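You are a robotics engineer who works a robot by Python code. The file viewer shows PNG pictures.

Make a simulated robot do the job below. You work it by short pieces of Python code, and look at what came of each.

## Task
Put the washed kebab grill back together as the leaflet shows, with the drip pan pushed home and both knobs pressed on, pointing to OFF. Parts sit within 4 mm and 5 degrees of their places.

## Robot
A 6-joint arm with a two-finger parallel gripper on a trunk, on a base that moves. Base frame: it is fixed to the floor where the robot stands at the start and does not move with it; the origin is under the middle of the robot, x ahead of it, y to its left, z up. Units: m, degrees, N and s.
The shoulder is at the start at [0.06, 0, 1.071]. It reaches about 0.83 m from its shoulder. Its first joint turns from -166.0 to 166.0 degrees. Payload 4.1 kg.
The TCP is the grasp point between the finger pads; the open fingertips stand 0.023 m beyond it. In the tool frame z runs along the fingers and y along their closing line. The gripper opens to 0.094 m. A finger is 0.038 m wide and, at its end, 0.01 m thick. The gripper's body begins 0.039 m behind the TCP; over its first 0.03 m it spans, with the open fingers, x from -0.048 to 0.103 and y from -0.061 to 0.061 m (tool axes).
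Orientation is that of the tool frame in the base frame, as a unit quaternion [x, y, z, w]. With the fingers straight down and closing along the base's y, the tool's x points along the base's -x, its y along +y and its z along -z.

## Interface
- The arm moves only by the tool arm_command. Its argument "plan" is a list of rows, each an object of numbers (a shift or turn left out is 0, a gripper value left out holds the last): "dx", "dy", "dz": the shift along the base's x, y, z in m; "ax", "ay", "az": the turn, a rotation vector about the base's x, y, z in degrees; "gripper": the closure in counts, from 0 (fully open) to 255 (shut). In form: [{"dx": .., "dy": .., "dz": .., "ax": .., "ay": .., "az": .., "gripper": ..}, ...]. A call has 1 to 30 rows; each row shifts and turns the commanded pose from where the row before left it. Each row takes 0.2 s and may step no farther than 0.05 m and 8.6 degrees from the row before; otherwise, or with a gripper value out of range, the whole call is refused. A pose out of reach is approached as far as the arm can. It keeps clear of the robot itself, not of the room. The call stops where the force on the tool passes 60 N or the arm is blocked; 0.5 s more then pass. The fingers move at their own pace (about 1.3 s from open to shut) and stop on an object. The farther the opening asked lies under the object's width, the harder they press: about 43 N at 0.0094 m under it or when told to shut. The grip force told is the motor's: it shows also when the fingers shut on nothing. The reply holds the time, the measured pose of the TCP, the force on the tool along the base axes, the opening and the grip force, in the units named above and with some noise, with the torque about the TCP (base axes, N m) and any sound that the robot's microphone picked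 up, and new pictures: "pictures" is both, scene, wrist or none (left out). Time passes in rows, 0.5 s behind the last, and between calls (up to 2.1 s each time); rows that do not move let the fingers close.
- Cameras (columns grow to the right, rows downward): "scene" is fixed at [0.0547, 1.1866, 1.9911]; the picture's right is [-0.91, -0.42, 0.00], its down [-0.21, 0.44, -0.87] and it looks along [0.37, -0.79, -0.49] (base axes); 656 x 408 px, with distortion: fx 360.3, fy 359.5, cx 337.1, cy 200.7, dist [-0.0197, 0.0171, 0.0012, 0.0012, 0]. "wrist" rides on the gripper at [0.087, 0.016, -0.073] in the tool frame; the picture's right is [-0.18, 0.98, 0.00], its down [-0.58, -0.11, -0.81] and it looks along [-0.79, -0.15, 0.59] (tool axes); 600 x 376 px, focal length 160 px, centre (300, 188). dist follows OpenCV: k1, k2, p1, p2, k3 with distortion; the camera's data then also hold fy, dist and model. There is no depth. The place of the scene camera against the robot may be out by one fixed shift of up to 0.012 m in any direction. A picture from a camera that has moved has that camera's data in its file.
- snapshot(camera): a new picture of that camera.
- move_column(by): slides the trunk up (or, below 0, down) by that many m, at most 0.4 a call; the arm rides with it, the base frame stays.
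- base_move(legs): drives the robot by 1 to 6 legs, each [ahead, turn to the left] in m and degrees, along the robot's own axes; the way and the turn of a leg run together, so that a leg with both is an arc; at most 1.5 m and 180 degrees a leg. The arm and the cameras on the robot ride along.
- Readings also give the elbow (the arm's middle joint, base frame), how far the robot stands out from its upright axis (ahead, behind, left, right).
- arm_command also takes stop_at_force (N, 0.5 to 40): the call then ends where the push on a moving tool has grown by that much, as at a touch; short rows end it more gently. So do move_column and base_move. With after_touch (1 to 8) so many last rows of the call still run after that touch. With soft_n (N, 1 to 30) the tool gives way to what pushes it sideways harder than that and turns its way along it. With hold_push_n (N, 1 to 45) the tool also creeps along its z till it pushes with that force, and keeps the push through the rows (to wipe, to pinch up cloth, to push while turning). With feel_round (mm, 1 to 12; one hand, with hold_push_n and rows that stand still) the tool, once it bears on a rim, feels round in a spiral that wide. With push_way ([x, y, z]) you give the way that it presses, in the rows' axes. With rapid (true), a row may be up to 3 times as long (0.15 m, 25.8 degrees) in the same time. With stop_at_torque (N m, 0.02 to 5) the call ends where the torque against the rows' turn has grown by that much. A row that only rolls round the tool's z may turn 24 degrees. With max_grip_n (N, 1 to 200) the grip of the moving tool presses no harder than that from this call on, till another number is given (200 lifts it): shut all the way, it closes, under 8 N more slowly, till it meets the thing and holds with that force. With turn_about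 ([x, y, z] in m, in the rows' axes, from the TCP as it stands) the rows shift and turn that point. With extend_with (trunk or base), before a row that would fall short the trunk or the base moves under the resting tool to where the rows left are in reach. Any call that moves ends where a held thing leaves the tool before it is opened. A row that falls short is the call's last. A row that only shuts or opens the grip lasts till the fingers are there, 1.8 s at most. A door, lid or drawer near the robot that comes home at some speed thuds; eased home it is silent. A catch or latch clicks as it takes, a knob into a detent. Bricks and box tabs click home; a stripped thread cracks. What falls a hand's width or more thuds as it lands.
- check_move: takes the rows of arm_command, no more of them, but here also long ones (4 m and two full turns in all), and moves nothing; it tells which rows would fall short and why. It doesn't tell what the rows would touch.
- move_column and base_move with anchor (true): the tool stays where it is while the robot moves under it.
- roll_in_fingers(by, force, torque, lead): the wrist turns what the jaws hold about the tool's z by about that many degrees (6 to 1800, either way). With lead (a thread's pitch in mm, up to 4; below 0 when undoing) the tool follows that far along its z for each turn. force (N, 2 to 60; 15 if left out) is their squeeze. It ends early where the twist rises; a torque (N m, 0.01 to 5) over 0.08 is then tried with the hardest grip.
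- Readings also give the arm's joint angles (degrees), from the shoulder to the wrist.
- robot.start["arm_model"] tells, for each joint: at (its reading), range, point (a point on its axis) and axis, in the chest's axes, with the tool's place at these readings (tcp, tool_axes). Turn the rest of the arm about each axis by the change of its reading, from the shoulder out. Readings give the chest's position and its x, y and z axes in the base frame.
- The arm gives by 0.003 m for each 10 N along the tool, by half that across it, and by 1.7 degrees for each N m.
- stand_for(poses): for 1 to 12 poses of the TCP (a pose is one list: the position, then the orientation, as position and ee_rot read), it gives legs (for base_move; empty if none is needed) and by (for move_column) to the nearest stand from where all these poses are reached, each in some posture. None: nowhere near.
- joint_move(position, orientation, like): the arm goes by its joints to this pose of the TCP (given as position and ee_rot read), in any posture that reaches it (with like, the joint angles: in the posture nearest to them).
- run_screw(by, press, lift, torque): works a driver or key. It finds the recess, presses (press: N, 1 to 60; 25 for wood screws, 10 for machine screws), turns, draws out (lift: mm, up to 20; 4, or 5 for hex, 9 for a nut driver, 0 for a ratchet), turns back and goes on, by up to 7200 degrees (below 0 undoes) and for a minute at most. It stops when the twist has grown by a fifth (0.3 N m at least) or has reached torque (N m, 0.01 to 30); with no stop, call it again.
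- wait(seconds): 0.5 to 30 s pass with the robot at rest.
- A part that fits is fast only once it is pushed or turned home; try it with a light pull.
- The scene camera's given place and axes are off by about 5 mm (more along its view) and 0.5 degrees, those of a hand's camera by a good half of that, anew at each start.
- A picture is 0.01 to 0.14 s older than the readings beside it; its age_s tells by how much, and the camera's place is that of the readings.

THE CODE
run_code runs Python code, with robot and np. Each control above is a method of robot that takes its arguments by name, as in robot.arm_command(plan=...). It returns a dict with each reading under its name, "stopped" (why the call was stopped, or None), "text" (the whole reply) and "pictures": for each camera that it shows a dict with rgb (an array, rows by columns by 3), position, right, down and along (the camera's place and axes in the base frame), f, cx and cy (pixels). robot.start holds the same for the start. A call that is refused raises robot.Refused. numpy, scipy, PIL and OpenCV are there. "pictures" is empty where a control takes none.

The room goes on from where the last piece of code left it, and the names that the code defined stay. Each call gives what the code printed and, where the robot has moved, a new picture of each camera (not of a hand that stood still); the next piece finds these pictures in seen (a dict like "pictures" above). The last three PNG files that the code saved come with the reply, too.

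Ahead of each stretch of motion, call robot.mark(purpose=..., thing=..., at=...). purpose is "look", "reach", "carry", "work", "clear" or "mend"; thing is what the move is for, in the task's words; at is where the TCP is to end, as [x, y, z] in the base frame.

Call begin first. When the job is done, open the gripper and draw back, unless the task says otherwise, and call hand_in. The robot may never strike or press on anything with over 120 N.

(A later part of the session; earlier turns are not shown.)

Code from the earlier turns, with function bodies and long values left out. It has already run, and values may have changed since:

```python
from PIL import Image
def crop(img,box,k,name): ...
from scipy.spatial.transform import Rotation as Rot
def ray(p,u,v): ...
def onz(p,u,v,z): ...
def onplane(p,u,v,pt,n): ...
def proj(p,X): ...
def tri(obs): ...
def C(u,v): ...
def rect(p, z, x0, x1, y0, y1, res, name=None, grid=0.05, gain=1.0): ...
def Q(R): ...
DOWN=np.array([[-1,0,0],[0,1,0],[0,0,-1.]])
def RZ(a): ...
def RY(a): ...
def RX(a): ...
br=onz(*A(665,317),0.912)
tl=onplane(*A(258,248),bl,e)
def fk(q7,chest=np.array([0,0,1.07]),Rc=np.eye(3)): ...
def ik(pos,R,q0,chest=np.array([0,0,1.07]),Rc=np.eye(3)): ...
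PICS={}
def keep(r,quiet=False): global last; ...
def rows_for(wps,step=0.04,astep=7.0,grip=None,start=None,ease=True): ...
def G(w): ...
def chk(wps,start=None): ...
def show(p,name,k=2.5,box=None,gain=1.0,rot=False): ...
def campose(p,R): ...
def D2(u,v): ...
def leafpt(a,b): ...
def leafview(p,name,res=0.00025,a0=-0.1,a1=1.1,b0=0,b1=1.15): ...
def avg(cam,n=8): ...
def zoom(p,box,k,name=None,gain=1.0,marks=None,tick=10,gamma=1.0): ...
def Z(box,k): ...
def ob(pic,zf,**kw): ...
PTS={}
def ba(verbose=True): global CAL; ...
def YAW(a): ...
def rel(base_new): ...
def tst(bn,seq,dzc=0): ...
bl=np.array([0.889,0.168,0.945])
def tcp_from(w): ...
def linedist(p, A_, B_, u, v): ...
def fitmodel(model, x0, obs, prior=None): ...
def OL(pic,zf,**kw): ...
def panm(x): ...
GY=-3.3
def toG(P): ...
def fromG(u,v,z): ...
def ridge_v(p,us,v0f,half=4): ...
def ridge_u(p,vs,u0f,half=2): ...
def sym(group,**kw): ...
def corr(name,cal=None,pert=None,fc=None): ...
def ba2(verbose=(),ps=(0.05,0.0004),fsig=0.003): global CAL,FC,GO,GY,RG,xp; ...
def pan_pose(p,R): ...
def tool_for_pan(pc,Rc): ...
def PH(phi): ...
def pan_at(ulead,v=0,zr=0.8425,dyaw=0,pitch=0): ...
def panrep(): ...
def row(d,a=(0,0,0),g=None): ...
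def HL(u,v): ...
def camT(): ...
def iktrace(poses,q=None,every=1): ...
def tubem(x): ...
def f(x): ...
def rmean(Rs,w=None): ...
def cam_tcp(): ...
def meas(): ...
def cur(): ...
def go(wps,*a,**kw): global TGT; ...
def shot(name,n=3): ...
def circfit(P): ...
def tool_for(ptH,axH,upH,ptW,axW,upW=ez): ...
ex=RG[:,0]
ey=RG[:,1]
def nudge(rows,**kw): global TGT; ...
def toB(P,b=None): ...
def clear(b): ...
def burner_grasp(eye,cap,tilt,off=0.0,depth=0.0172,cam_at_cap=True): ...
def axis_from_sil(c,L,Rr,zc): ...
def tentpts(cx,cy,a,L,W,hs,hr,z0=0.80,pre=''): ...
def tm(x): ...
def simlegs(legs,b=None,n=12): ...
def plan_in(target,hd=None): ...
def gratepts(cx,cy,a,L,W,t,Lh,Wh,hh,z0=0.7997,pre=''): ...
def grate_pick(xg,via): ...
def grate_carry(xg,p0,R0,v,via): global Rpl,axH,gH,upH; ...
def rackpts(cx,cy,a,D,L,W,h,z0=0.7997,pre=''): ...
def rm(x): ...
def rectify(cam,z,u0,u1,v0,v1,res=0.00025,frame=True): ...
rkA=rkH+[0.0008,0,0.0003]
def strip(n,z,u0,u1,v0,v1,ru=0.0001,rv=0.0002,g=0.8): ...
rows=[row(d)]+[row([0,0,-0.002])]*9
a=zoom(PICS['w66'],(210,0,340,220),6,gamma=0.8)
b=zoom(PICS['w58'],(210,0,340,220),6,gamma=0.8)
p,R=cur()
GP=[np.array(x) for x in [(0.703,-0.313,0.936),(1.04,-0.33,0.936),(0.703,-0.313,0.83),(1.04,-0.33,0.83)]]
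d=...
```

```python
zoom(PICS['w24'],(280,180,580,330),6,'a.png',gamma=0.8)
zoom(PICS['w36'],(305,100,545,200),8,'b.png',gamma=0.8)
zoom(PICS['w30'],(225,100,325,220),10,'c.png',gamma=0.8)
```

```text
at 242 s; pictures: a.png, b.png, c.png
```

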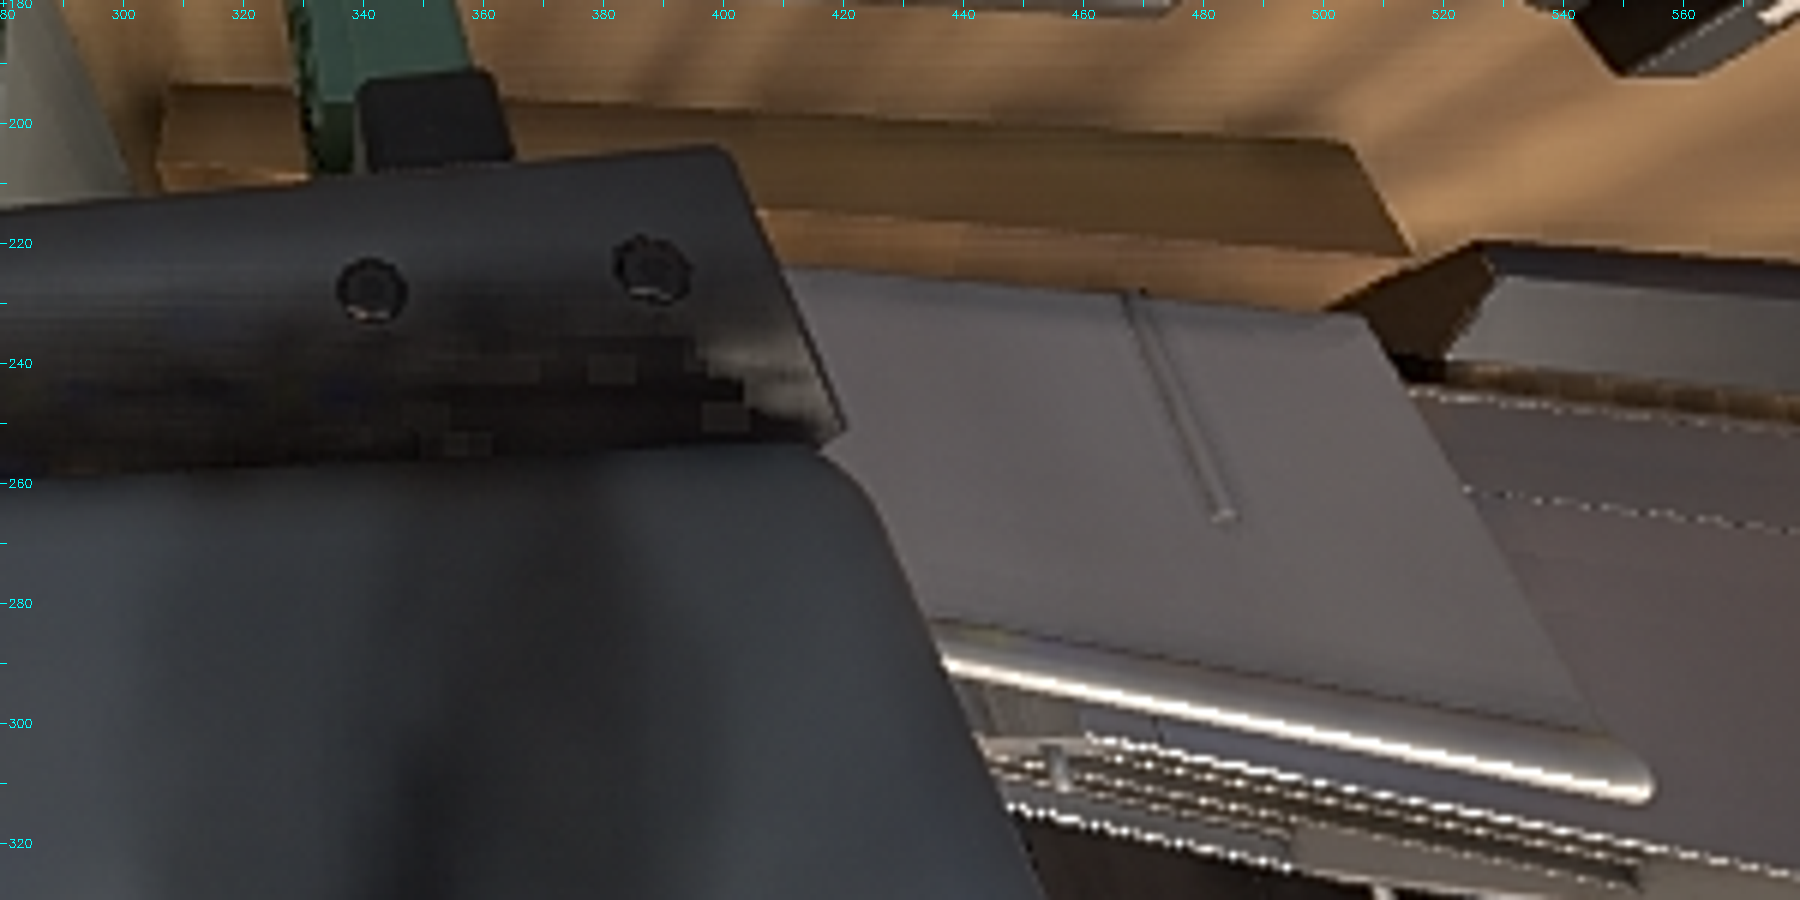

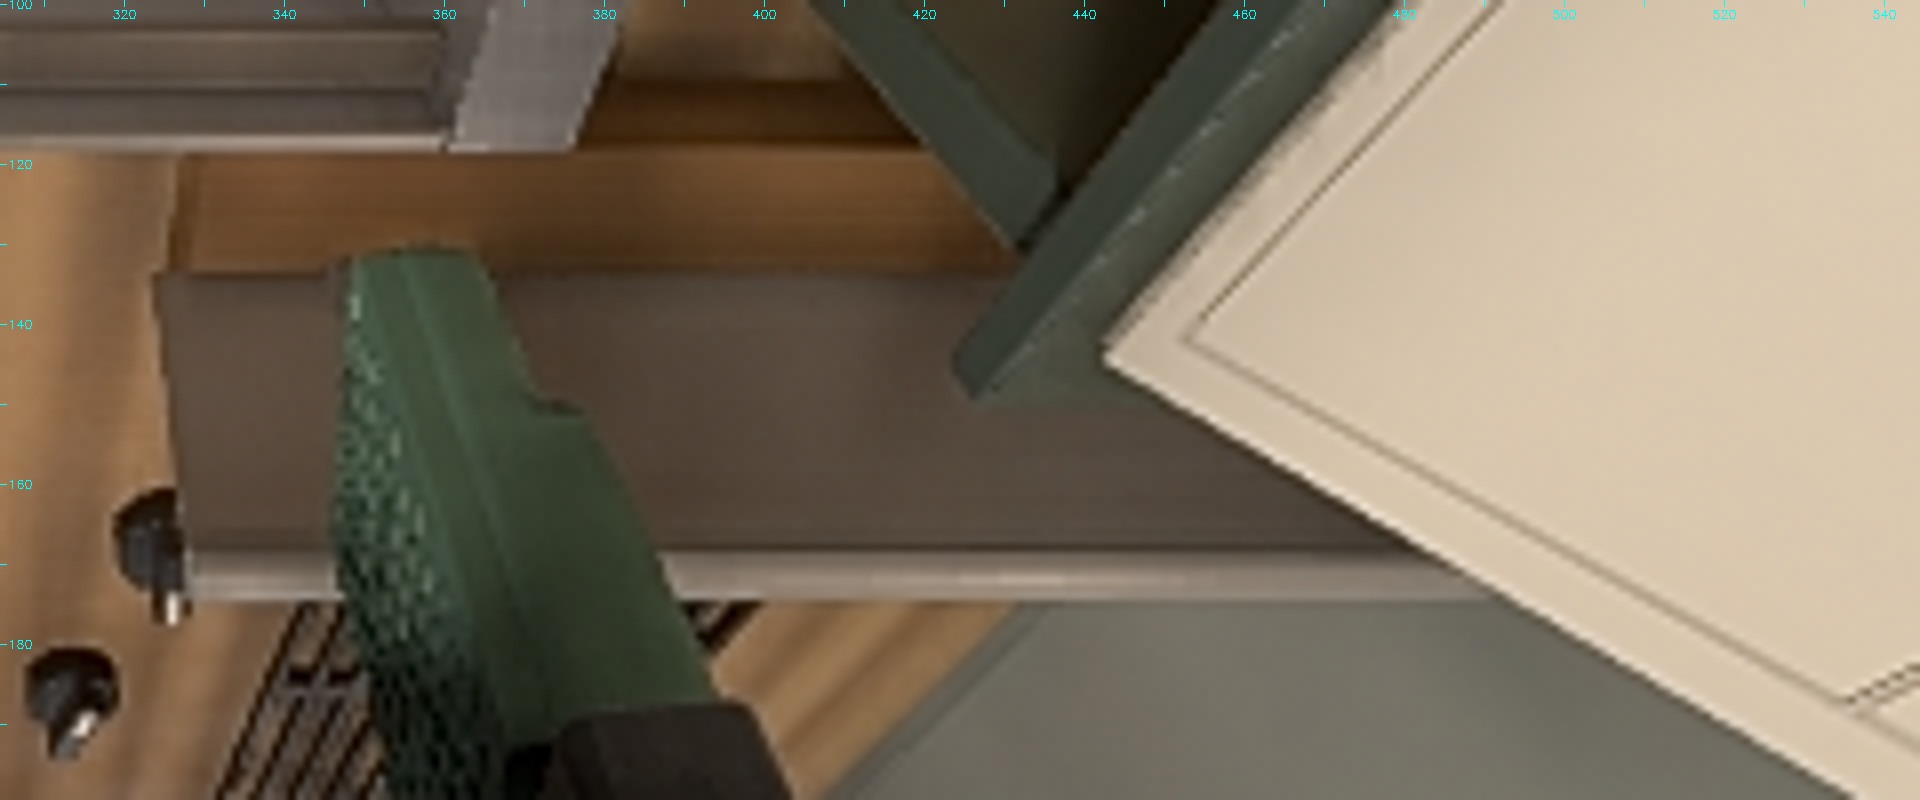

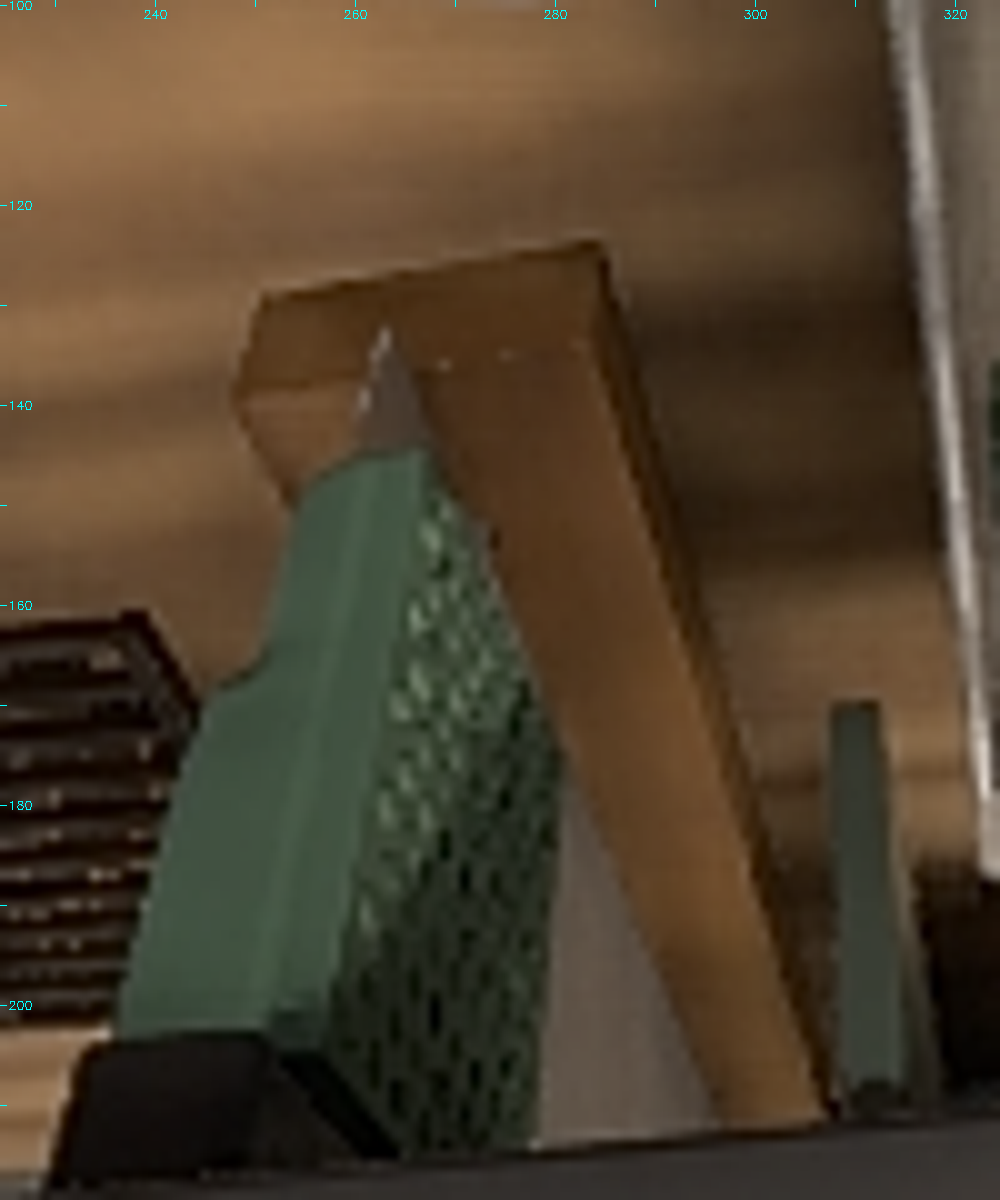

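```python
def guardpts(x):
    cx,cy,a,L,zb,zt,zr,hs=x; R=RZ(np.degrees(a)); P=lambda u,v,z:np.array([cx,cy,z])+R@[u,v,0]
    return dict(bn=P(-L/2,0,zt),bf=P(L/2,0,zt),cn=P(-L/2,0,zb),cf=P(L/2,0,zb),rn=P(-hs,-0.0015,zr),rf=P(hs,-0.0015,zr),pn=P(-hs,-0.002,zb),pf=P(hs,-0.002,zb))
D={'w59':((80,150),10,dict(rn=(1338,523),rf=(438,629),pn=(1425,320),pf=(588,434),bf=(108,822),cf=(432,452))),
'w60':((45,165),10,dict(rn=(1187,481),rf=(412,565),pn=(1309,284),pf=(582,377),bn=(1284,627),bf=(95,728),cn=(1476,268),cf=(452,392))),
'w53':((405,175),10,dict(rn=(1058,693),rf=(333,940),pn=(838,390),pf=(253,738),bn=(1620,888),cn=(1085,255))),
'w62':((0,220),10,dict(rn=(602,820),pn=(935,384),bn=(603,1220),cn=(1190,370))),
'w54':((420,210),10,dict(rn=(1532,888),rf=(405,924),pn=(1185,430),pf=(293,660),cn=(1572,330),bf=(358,1110))),
'w24':((280,180),6,dict(rn=(1224,516),pn=(1134,294),cn=(1364,317),bn=(1633,775))),
'w36':((305,100),8,dict(cn=(153,274),bn=(187,575))),
'w30':((225,100),10,dict(cn=(386,327)))}
obsG=[(n,k,*Z(b,kk)(*v)) for n,(b,kk,d) in D.items() for k,v in d.items()]
xg=fitmodel(guardpts,[0.87,-0.32,-0.05,0.34,0.835,0.935,0.89,0.12],obsG)
print(np.degrees(xg[2]))
# holder corners
print(tri([(corr('w53'),*Z((405,175),10)(688,152)),(corr('w62'),*Z((0,220),10)(1045,92)),(corr('w24'),*Z((280,180),6)(1352,145)),(corr('w30'),*Z((225,100),10)(262,297))]))
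print(tri([(corr('w53'),*Z((405,175),10)(805,295)),(corr('w62'),*Z((0,220),10)(890,312)),(corr('w24'),*Z((280,180),6)(1415,257)),(corr('w30'),*Z((225,100),10)(232,395))]))
# stand corner
print('stand',tri([(corr('w36'),*Z((305,100),8)(975,400)),(corr('w60'),*Z((45,165),10)(975,760)),(corr('w59'),*Z((80,150),10)(1072,838))]))
print('leaf',tri([(corr('w36'),*Z((305,100),8)(1103,357)),(corr('w60'),*Z((45,165),10)(990,808)),(corr('w53'),*Z((405,175),10)(1222,1092))]))
```

```text
x [ 0.8729 -0.3188 -0.0583  0.3401  0.8341  0.9343  0.8928  0.1196] 
sd [0.0007 0.0004 0.0032 0.0016 0.0003 0.0003 0.0003 0.0007] 
res [ 0.4  0.5  0.2  0.4 -0.8 -0.6 -0.6 -0.5  4.4 -0.2  0.   0.2 -0.5 -0.1 -0.5 -0.1 -1.7 -0.6 -1.7 -0.6  0.6  0.4  3.7  0.7 -0.9 -0.8 -1.7 -0.   2.3
  1.1  1.3  0.3  0.4  0.9 -0.5 -0.1  5.7  2.   0.2  1.1  2.5 -0.3 -0.5 -0.3  6.1 -0.   0.1 -0.3 -0.5 -0.4  0.2 -0.7 -3.7  0.2 -1.4 -0.3 -2.3  0.2
  2.7  0.3  0.1  0.5  0.4 -0.1  0.7  0.1 -4.1 -0.  -0.6  1.2  0.4 -1.  -1.1 -0.3]
-3.3421171341769416
(array([ 0.7123, -0.3427,  0.7998]), array([0.0013, 0.0002, 0.001 , 0.0008]))
(array([ 0.712 , -0.3423,  0.832 ]), array([0.0016, 0.0013, 0.0003, 0.0004]))
stand (array([ 0.8444, -0.2686,  0.9376]), array([0.0003, 0.0012, 0.0011]))
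leaf (array([ 0.8538, -0.2532,  0.9449]), array([0.0002, 0.001 , 0.0009]))
at 242 s; pictures: none, as the robot has not moved
```

```python
def guardframe(x):
    cx,cy,a,L,zb,ht,hr,hs,roll,pit=x; R=RZ(np.degrees(a))@Rot.from_rotvec([0,pit,0]).as_matrix()@Rot.from_rotvec([roll,0,0]).as_matrix()
    return np.array([cx,cy,zb]),R
def guardpts(x):
    cx,cy,a,L,zb,ht,hr,hs,roll,pit=x; O,R=guardframe(x); P=lambda u,v,z:O+R@[u,v,z]
    return dict(bn=P(-L/2,0,ht),bf=P(L/2,0,ht),cn=P(-L/2,0,0),cf=P(L/2,0,0),rn=P(-hs,-0.0015,hr),rf=P(hs,-0.0015,hr),pn=P(-hs,-0.002,0),pf=P(hs,-0.002,0))
xg=fitmodel(guardpts,[0.87,-0.32,-0.05,0.34,0.835,0.1,0.06,0.12,0.05,0],obsG)
print(np.degrees(xg[[2,8,9]]))
Og,Rg=guardframe(xg); print(Og,Og+Rg@[0,0,xg[5]])
# bead diameter
for n,b,k,q0,q1 in (('w62',(0,220),10,(300,1148),(300,1272)),('w54',(420,210),10,(1200,1178),(1200,1268)),('w24',(280,180),6,(1300,678),(1290,742))):
    c_=corr(n); A=onplane(c_,*Z(b,k)(*q0),Og,Rg[:,1]); B=onplane(c_,*Z(b,k)(*q1),Og,Rg[:,1]); print(n,(Rg.T@(A-Og)).round(4),(Rg.T@(B-Og)).round(4))
zoom(PICS['w63'],(0,200,200,376),8,'a.png',gamma=0.9)
zoom(PICS['w57'],(0,260,200,376),8,'b.png',gamma=0.9)
```

```text
x [ 0.8725 -0.3169 -0.0601  0.3388  0.8344  0.1     0.0591  0.1192  0.0778 -0.0019] 
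sd [0.001  0.0006 0.0039 0.0022 0.0004 0.0004 0.0004 0.0009 0.005  0.002 ] 
res [-0.2  0.  -0.9  0.  -0.2 -0.1  0.2 -0.1  1.5 -1.2  0.9  0.7 -1.3 -0.5 -1.7 -0.4 -1.  -0.2 -0.8 -0.3 -1.3 -0.8  0.7 -0.1 -0.4 -0.3 -0.9  0.4  0.8
  1.2  0.5  0.5  1.6  0.7  0.2 -0.   0.3  1.7  1.6  1.   0.2 -0.2  1.1 -0.1  0.4  0.1  1.5 -0.  -2.4 -0.3 -0.7 -0.4 -2.1  0.  -0.5 -0.2 -0.4  0.1
  0.5  0.3  1.4  0.3 -0.3  0.3 -0.6  0.6  0.2 -0.5 -0.4  0.3 -0.1  0.9  0.1 -0.4]
[-3.4438  4.4586 -0.1079]
[ 0.8725 -0.3169  0.8344] [ 0.8719 -0.3246  0.934 ]
w62 [-0.1093 -0.      0.094 ] [-0.126   0.      0.1052]
w54 [-0.0491 -0.      0.095 ] [-0.0402  0.      0.1065]
w24 [-0.119  0.     0.093] [-0.1119  0.      0.1065]
at 242 s; pictures: a.png, b.png
```

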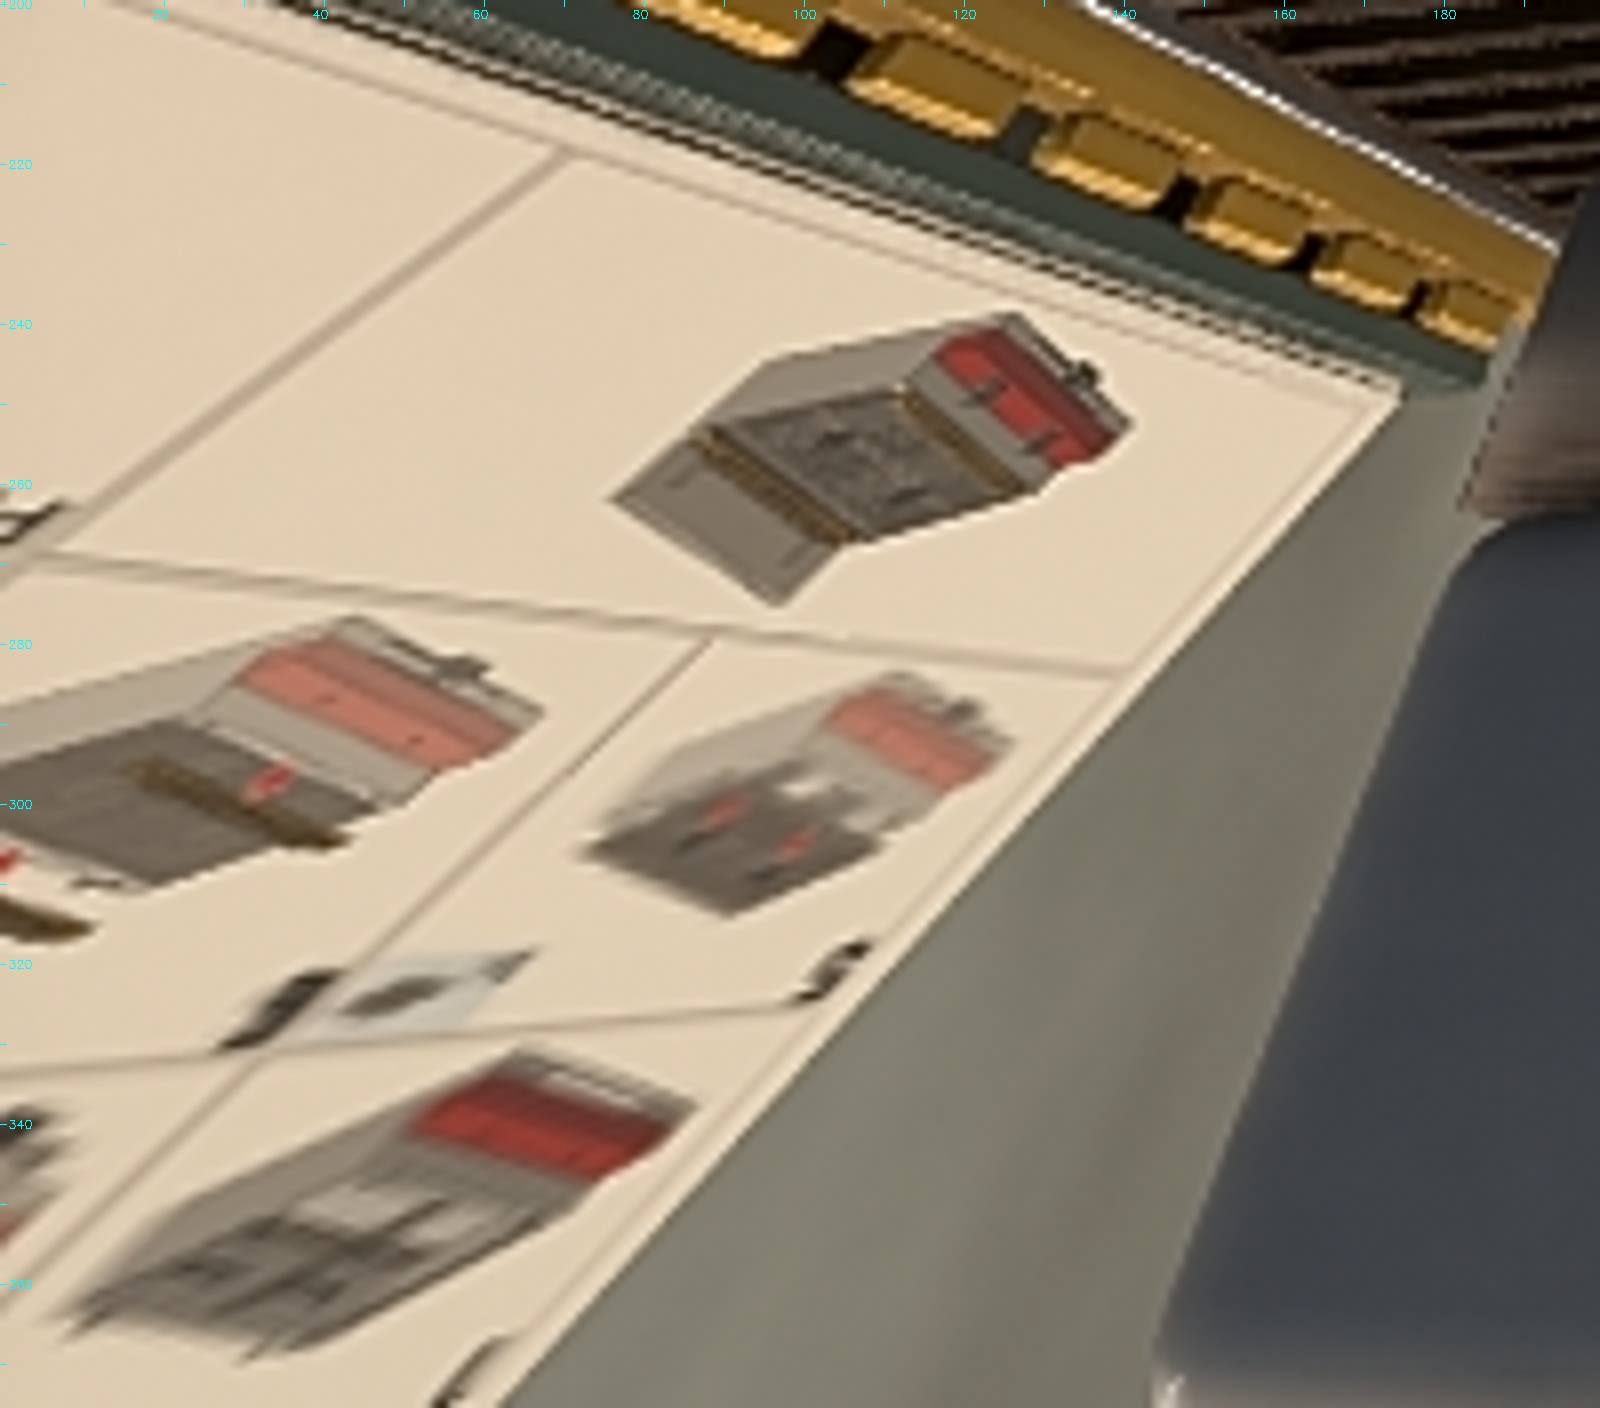

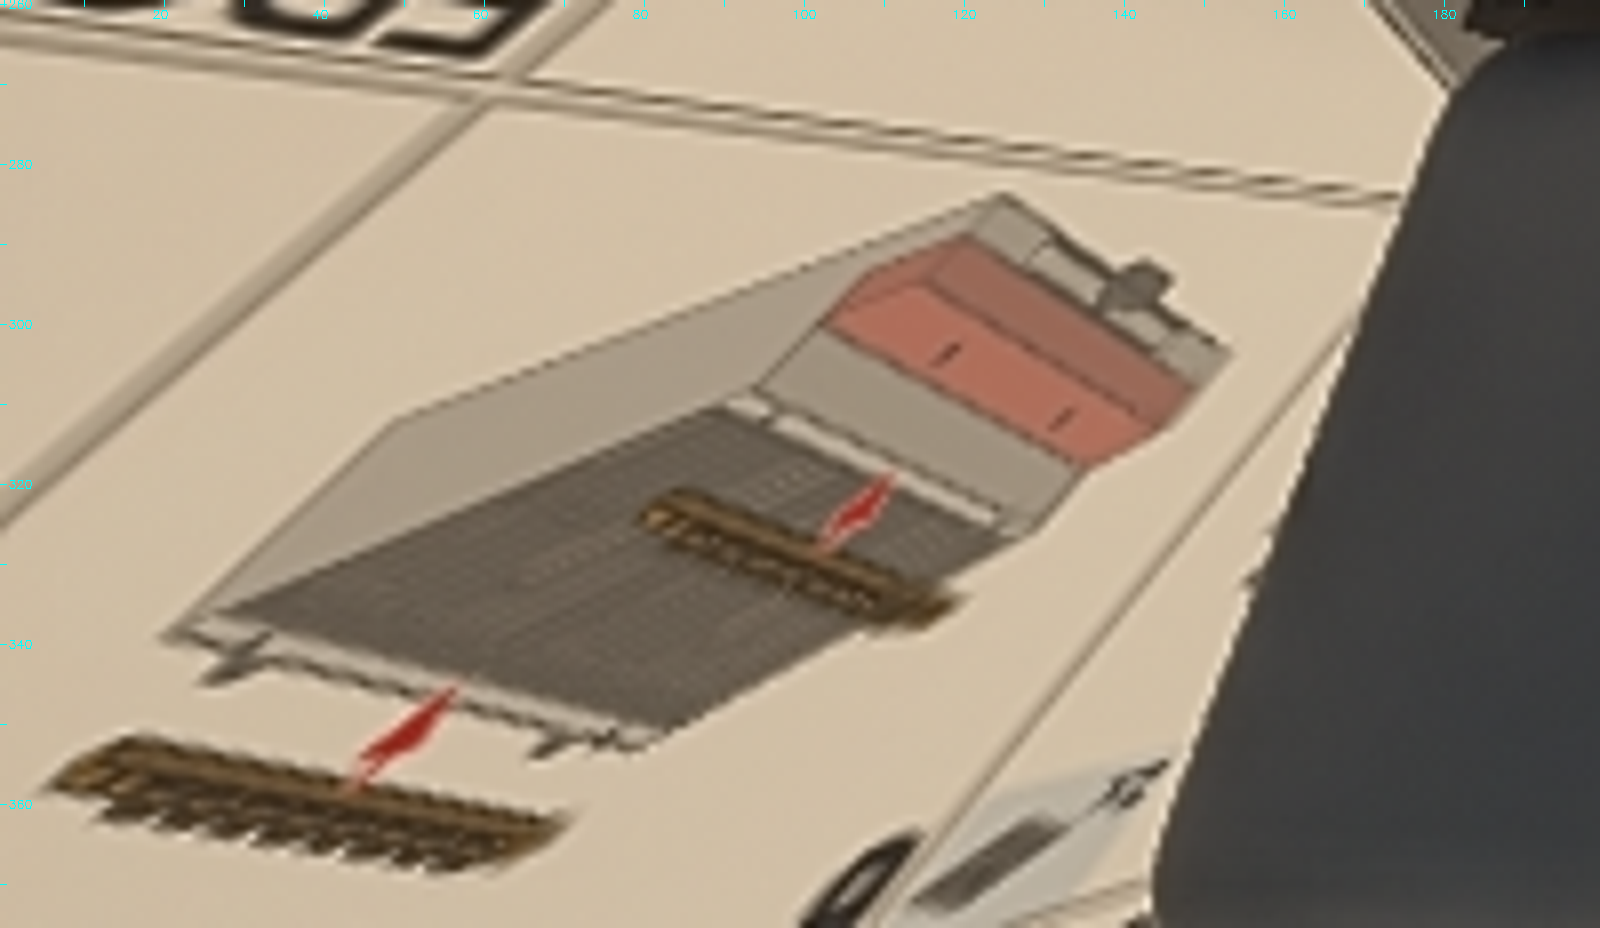

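```python
OFFG=-0.058
# tool for the guard: z down along plate, x toward robot
Rgt=Rg@DOWN
pgr=Og+Rg@[OFFG,0,0.105]
print(pgr,Rgt)
pplace=fromG(0.1471,OFFG,0.936+0.105); Rpl=YAW(GY+90)
hd=np.radians(5.5); fw=np.array([np.cos(hd),np.sin(hd),0])
for d in (0.06,0.075,0.09):
    print('fwd',d, clear([0.0736+d*fw[0],-0.3325+d*fw[1],5.5]))
    sh=-d*fw
    iktrace([(pgr+sh+[-0.05,0,0.05],Rgt),(pgr+sh,Rgt),(pgr+Rg[:,2]*0.05+sh,Rgt),(np.array([0.66,-0.33,1.11])+sh,YAW(30)),(pplace+[0,0,0.06]+sh,Rpl),(pplace+sh,Rpl),
      (np.array([0.72,-0.44,0.84])+sh,YAW(-50)),(np.array([0.69,-0.52,0.84])+sh,YAW(60)),(fromG(-0.1747,-0.08,0.92)+sh,YAW(GY)),(fromG(-0.1747,0.08,0.92)+sh,YAW(GY))])
# leaflet plane
print({k:PTS[k] for k in ('leafBL','standc')})
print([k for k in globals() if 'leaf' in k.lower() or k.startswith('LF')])
```

```text
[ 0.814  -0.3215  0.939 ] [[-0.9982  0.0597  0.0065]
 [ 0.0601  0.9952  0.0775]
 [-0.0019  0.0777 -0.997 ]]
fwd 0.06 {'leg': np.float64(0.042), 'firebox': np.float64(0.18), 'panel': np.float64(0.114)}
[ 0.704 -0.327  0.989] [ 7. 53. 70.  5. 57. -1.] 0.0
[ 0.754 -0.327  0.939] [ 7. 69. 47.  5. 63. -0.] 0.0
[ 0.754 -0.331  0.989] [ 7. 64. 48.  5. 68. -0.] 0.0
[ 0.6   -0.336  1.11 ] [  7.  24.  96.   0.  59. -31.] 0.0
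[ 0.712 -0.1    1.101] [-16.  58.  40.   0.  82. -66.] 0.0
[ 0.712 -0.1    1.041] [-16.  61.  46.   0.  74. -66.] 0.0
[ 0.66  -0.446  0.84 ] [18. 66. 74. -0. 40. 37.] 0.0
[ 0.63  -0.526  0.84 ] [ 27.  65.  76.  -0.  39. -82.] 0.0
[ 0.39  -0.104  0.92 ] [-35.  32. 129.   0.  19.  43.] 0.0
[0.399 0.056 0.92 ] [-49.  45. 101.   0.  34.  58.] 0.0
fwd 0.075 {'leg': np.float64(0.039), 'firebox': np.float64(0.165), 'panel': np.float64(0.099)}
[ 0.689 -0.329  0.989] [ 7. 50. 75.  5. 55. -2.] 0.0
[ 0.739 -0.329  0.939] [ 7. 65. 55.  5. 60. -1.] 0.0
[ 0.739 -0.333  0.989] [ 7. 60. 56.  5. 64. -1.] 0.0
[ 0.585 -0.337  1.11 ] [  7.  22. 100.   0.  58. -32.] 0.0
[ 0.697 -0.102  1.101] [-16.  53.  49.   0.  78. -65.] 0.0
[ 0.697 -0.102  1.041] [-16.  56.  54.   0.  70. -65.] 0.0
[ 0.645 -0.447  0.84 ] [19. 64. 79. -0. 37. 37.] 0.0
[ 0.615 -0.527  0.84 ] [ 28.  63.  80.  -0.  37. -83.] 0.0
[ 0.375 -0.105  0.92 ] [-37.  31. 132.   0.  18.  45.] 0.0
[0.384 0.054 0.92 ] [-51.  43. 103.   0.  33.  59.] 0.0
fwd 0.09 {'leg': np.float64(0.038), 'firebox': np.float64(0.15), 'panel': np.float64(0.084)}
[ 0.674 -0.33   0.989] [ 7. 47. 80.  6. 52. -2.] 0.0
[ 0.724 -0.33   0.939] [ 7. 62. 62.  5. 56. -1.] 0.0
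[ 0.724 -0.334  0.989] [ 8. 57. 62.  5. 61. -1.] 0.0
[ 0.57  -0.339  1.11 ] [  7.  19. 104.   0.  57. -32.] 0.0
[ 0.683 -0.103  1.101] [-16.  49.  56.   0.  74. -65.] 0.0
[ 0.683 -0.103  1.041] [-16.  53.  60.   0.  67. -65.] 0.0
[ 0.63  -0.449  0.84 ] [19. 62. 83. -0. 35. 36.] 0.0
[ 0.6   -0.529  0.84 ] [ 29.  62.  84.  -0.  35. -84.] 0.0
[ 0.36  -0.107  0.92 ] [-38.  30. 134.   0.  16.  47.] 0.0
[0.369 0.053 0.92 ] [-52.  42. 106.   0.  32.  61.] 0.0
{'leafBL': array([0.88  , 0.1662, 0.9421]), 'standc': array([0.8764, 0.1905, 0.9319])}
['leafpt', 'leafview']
at 242 s; pictures: none, as the robot has not moved
```

```python
p,R=cur()
robot.mark(purpose='clear',thing='second skewer rack',at=(p+[0,0,0.05]).tolist())
r=nudge([row([0,0,0.002],g=G(0.040)),row([0,0,0]),row([0,0,0])])
p,R=cur()
robot.mark(purpose='reach',thing='wind guard',at=pgr.tolist())
pap=pgr+Rg@[-0.05,0,0.07]
r=go([(p+[0,0,0.035],R),(p+[0.03,-0.07,0.065],RZ(-15)@R),(np.array([0.63,-0.26,1.035]),YAW(18)),(pap-0.065*fw,Rgt)],step=0.04,astep=7.5)
shot('w67')
simlegs([[0.065,0]])
r=keep(robot.base_move(legs=[[0.065,0]]))
p,R=shot('w68'); cc=corr('w68')
m=guardpts(xg)
zoom(PICS['w68'],(200,0,420,220),7,'a.png',gamma=0.8,marks=proj(cc,list(m.values())))
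```

```text
t 243.1 stop None p [ 0.5035 -0.02    0.9599] F [0.4, -0.2, 0.9] T [0.03, 0.01, -0.01] open 0.0404 grip 0.0
   q [-34.0, 41.0, 0.0, 98.2, 0.0, 40.7, -47.3] base [0.0737, -0.3325, 5.5] chest [0.0718, -0.3293, 1.1566]
   >> mean force: [-0.12, 0.17, 0.57] | joints allow a turn about the tool's z of: [220.0, -120.0]
t 247.2 stop None p [ 0.7011 -0.3291  1.0115] F [0.2, 0.0, 0.3] T [-0.02, -0.01, 0.0] open 0.0404 grip 0.0
   q [7.2, 49.8, 0.0, 71.3, 5.1, 58.9, -1.3] base [0.0736, -0.3325, 5.5] chest [0.0717, -0.3295, 1.1566]
   >> joints allow a turn about the tool's z of: [170.0, -170.0]
  -> 0.138 -0.326 5.5 {'leg': 0.041, 'firebox': 0.175, 'panel': 0.109}
t 248.4 stop None p [ 0.7643 -0.3242  1.0096] F [-0.6, -0.3, -0.9] T [-0.02, -0.02, -0.03] open 0.0404 grip 0.0
   q [7.2, 49.8, 0.0, 71.5, 5.1, 58.8, -1.3] base [0.1363, -0.3257, 5.5] chest [0.137, -0.3231, 1.1578]
at 248 s; pictures: scene, wrist, a.png
```

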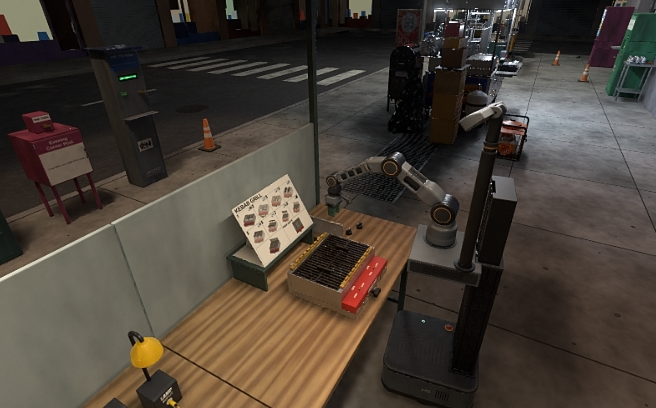

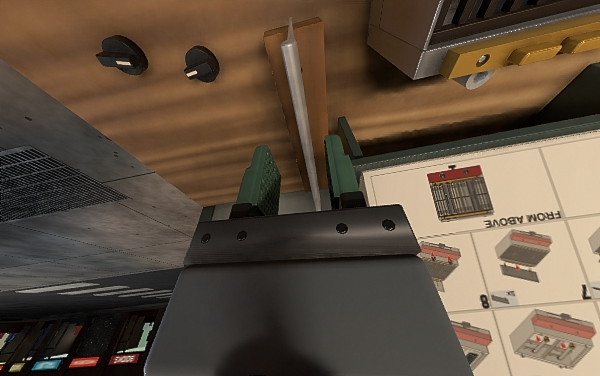

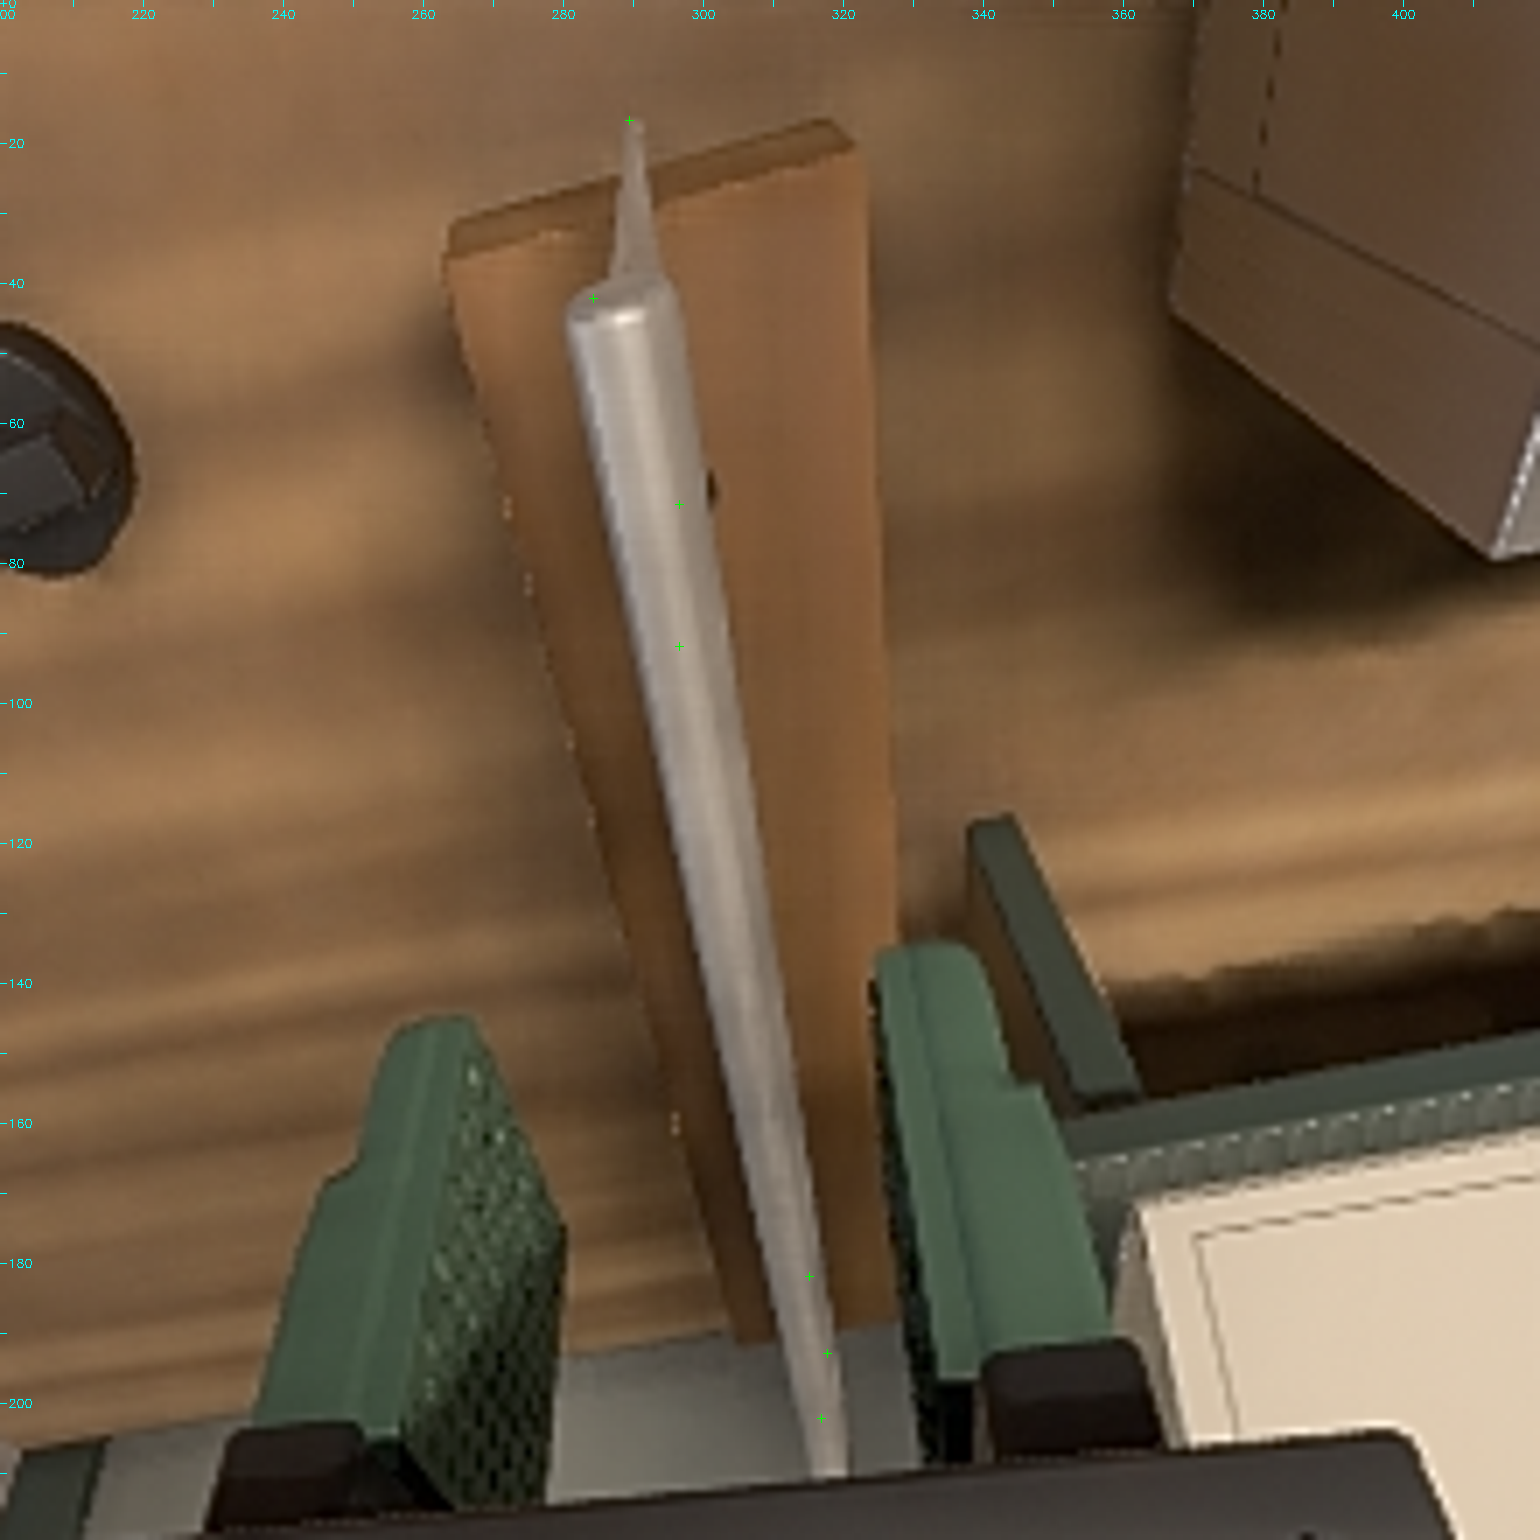

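```python
zoom(PICS['w67'],(240,40,360,220),8,'a.png',gamma=0.8,marks=proj(corr('w67'),list(m.values())))
zoom(PICS['w67'],(0,0,600,376),3,'b.png',gamma=0.8)
print(bl,br,tl)
```

```text
[0.889 0.168 0.945] [ 0.8911 -0.278   0.912 ] [1.0667 0.1383 1.1791]
at 248 s; pictures: a.png, b.png
```

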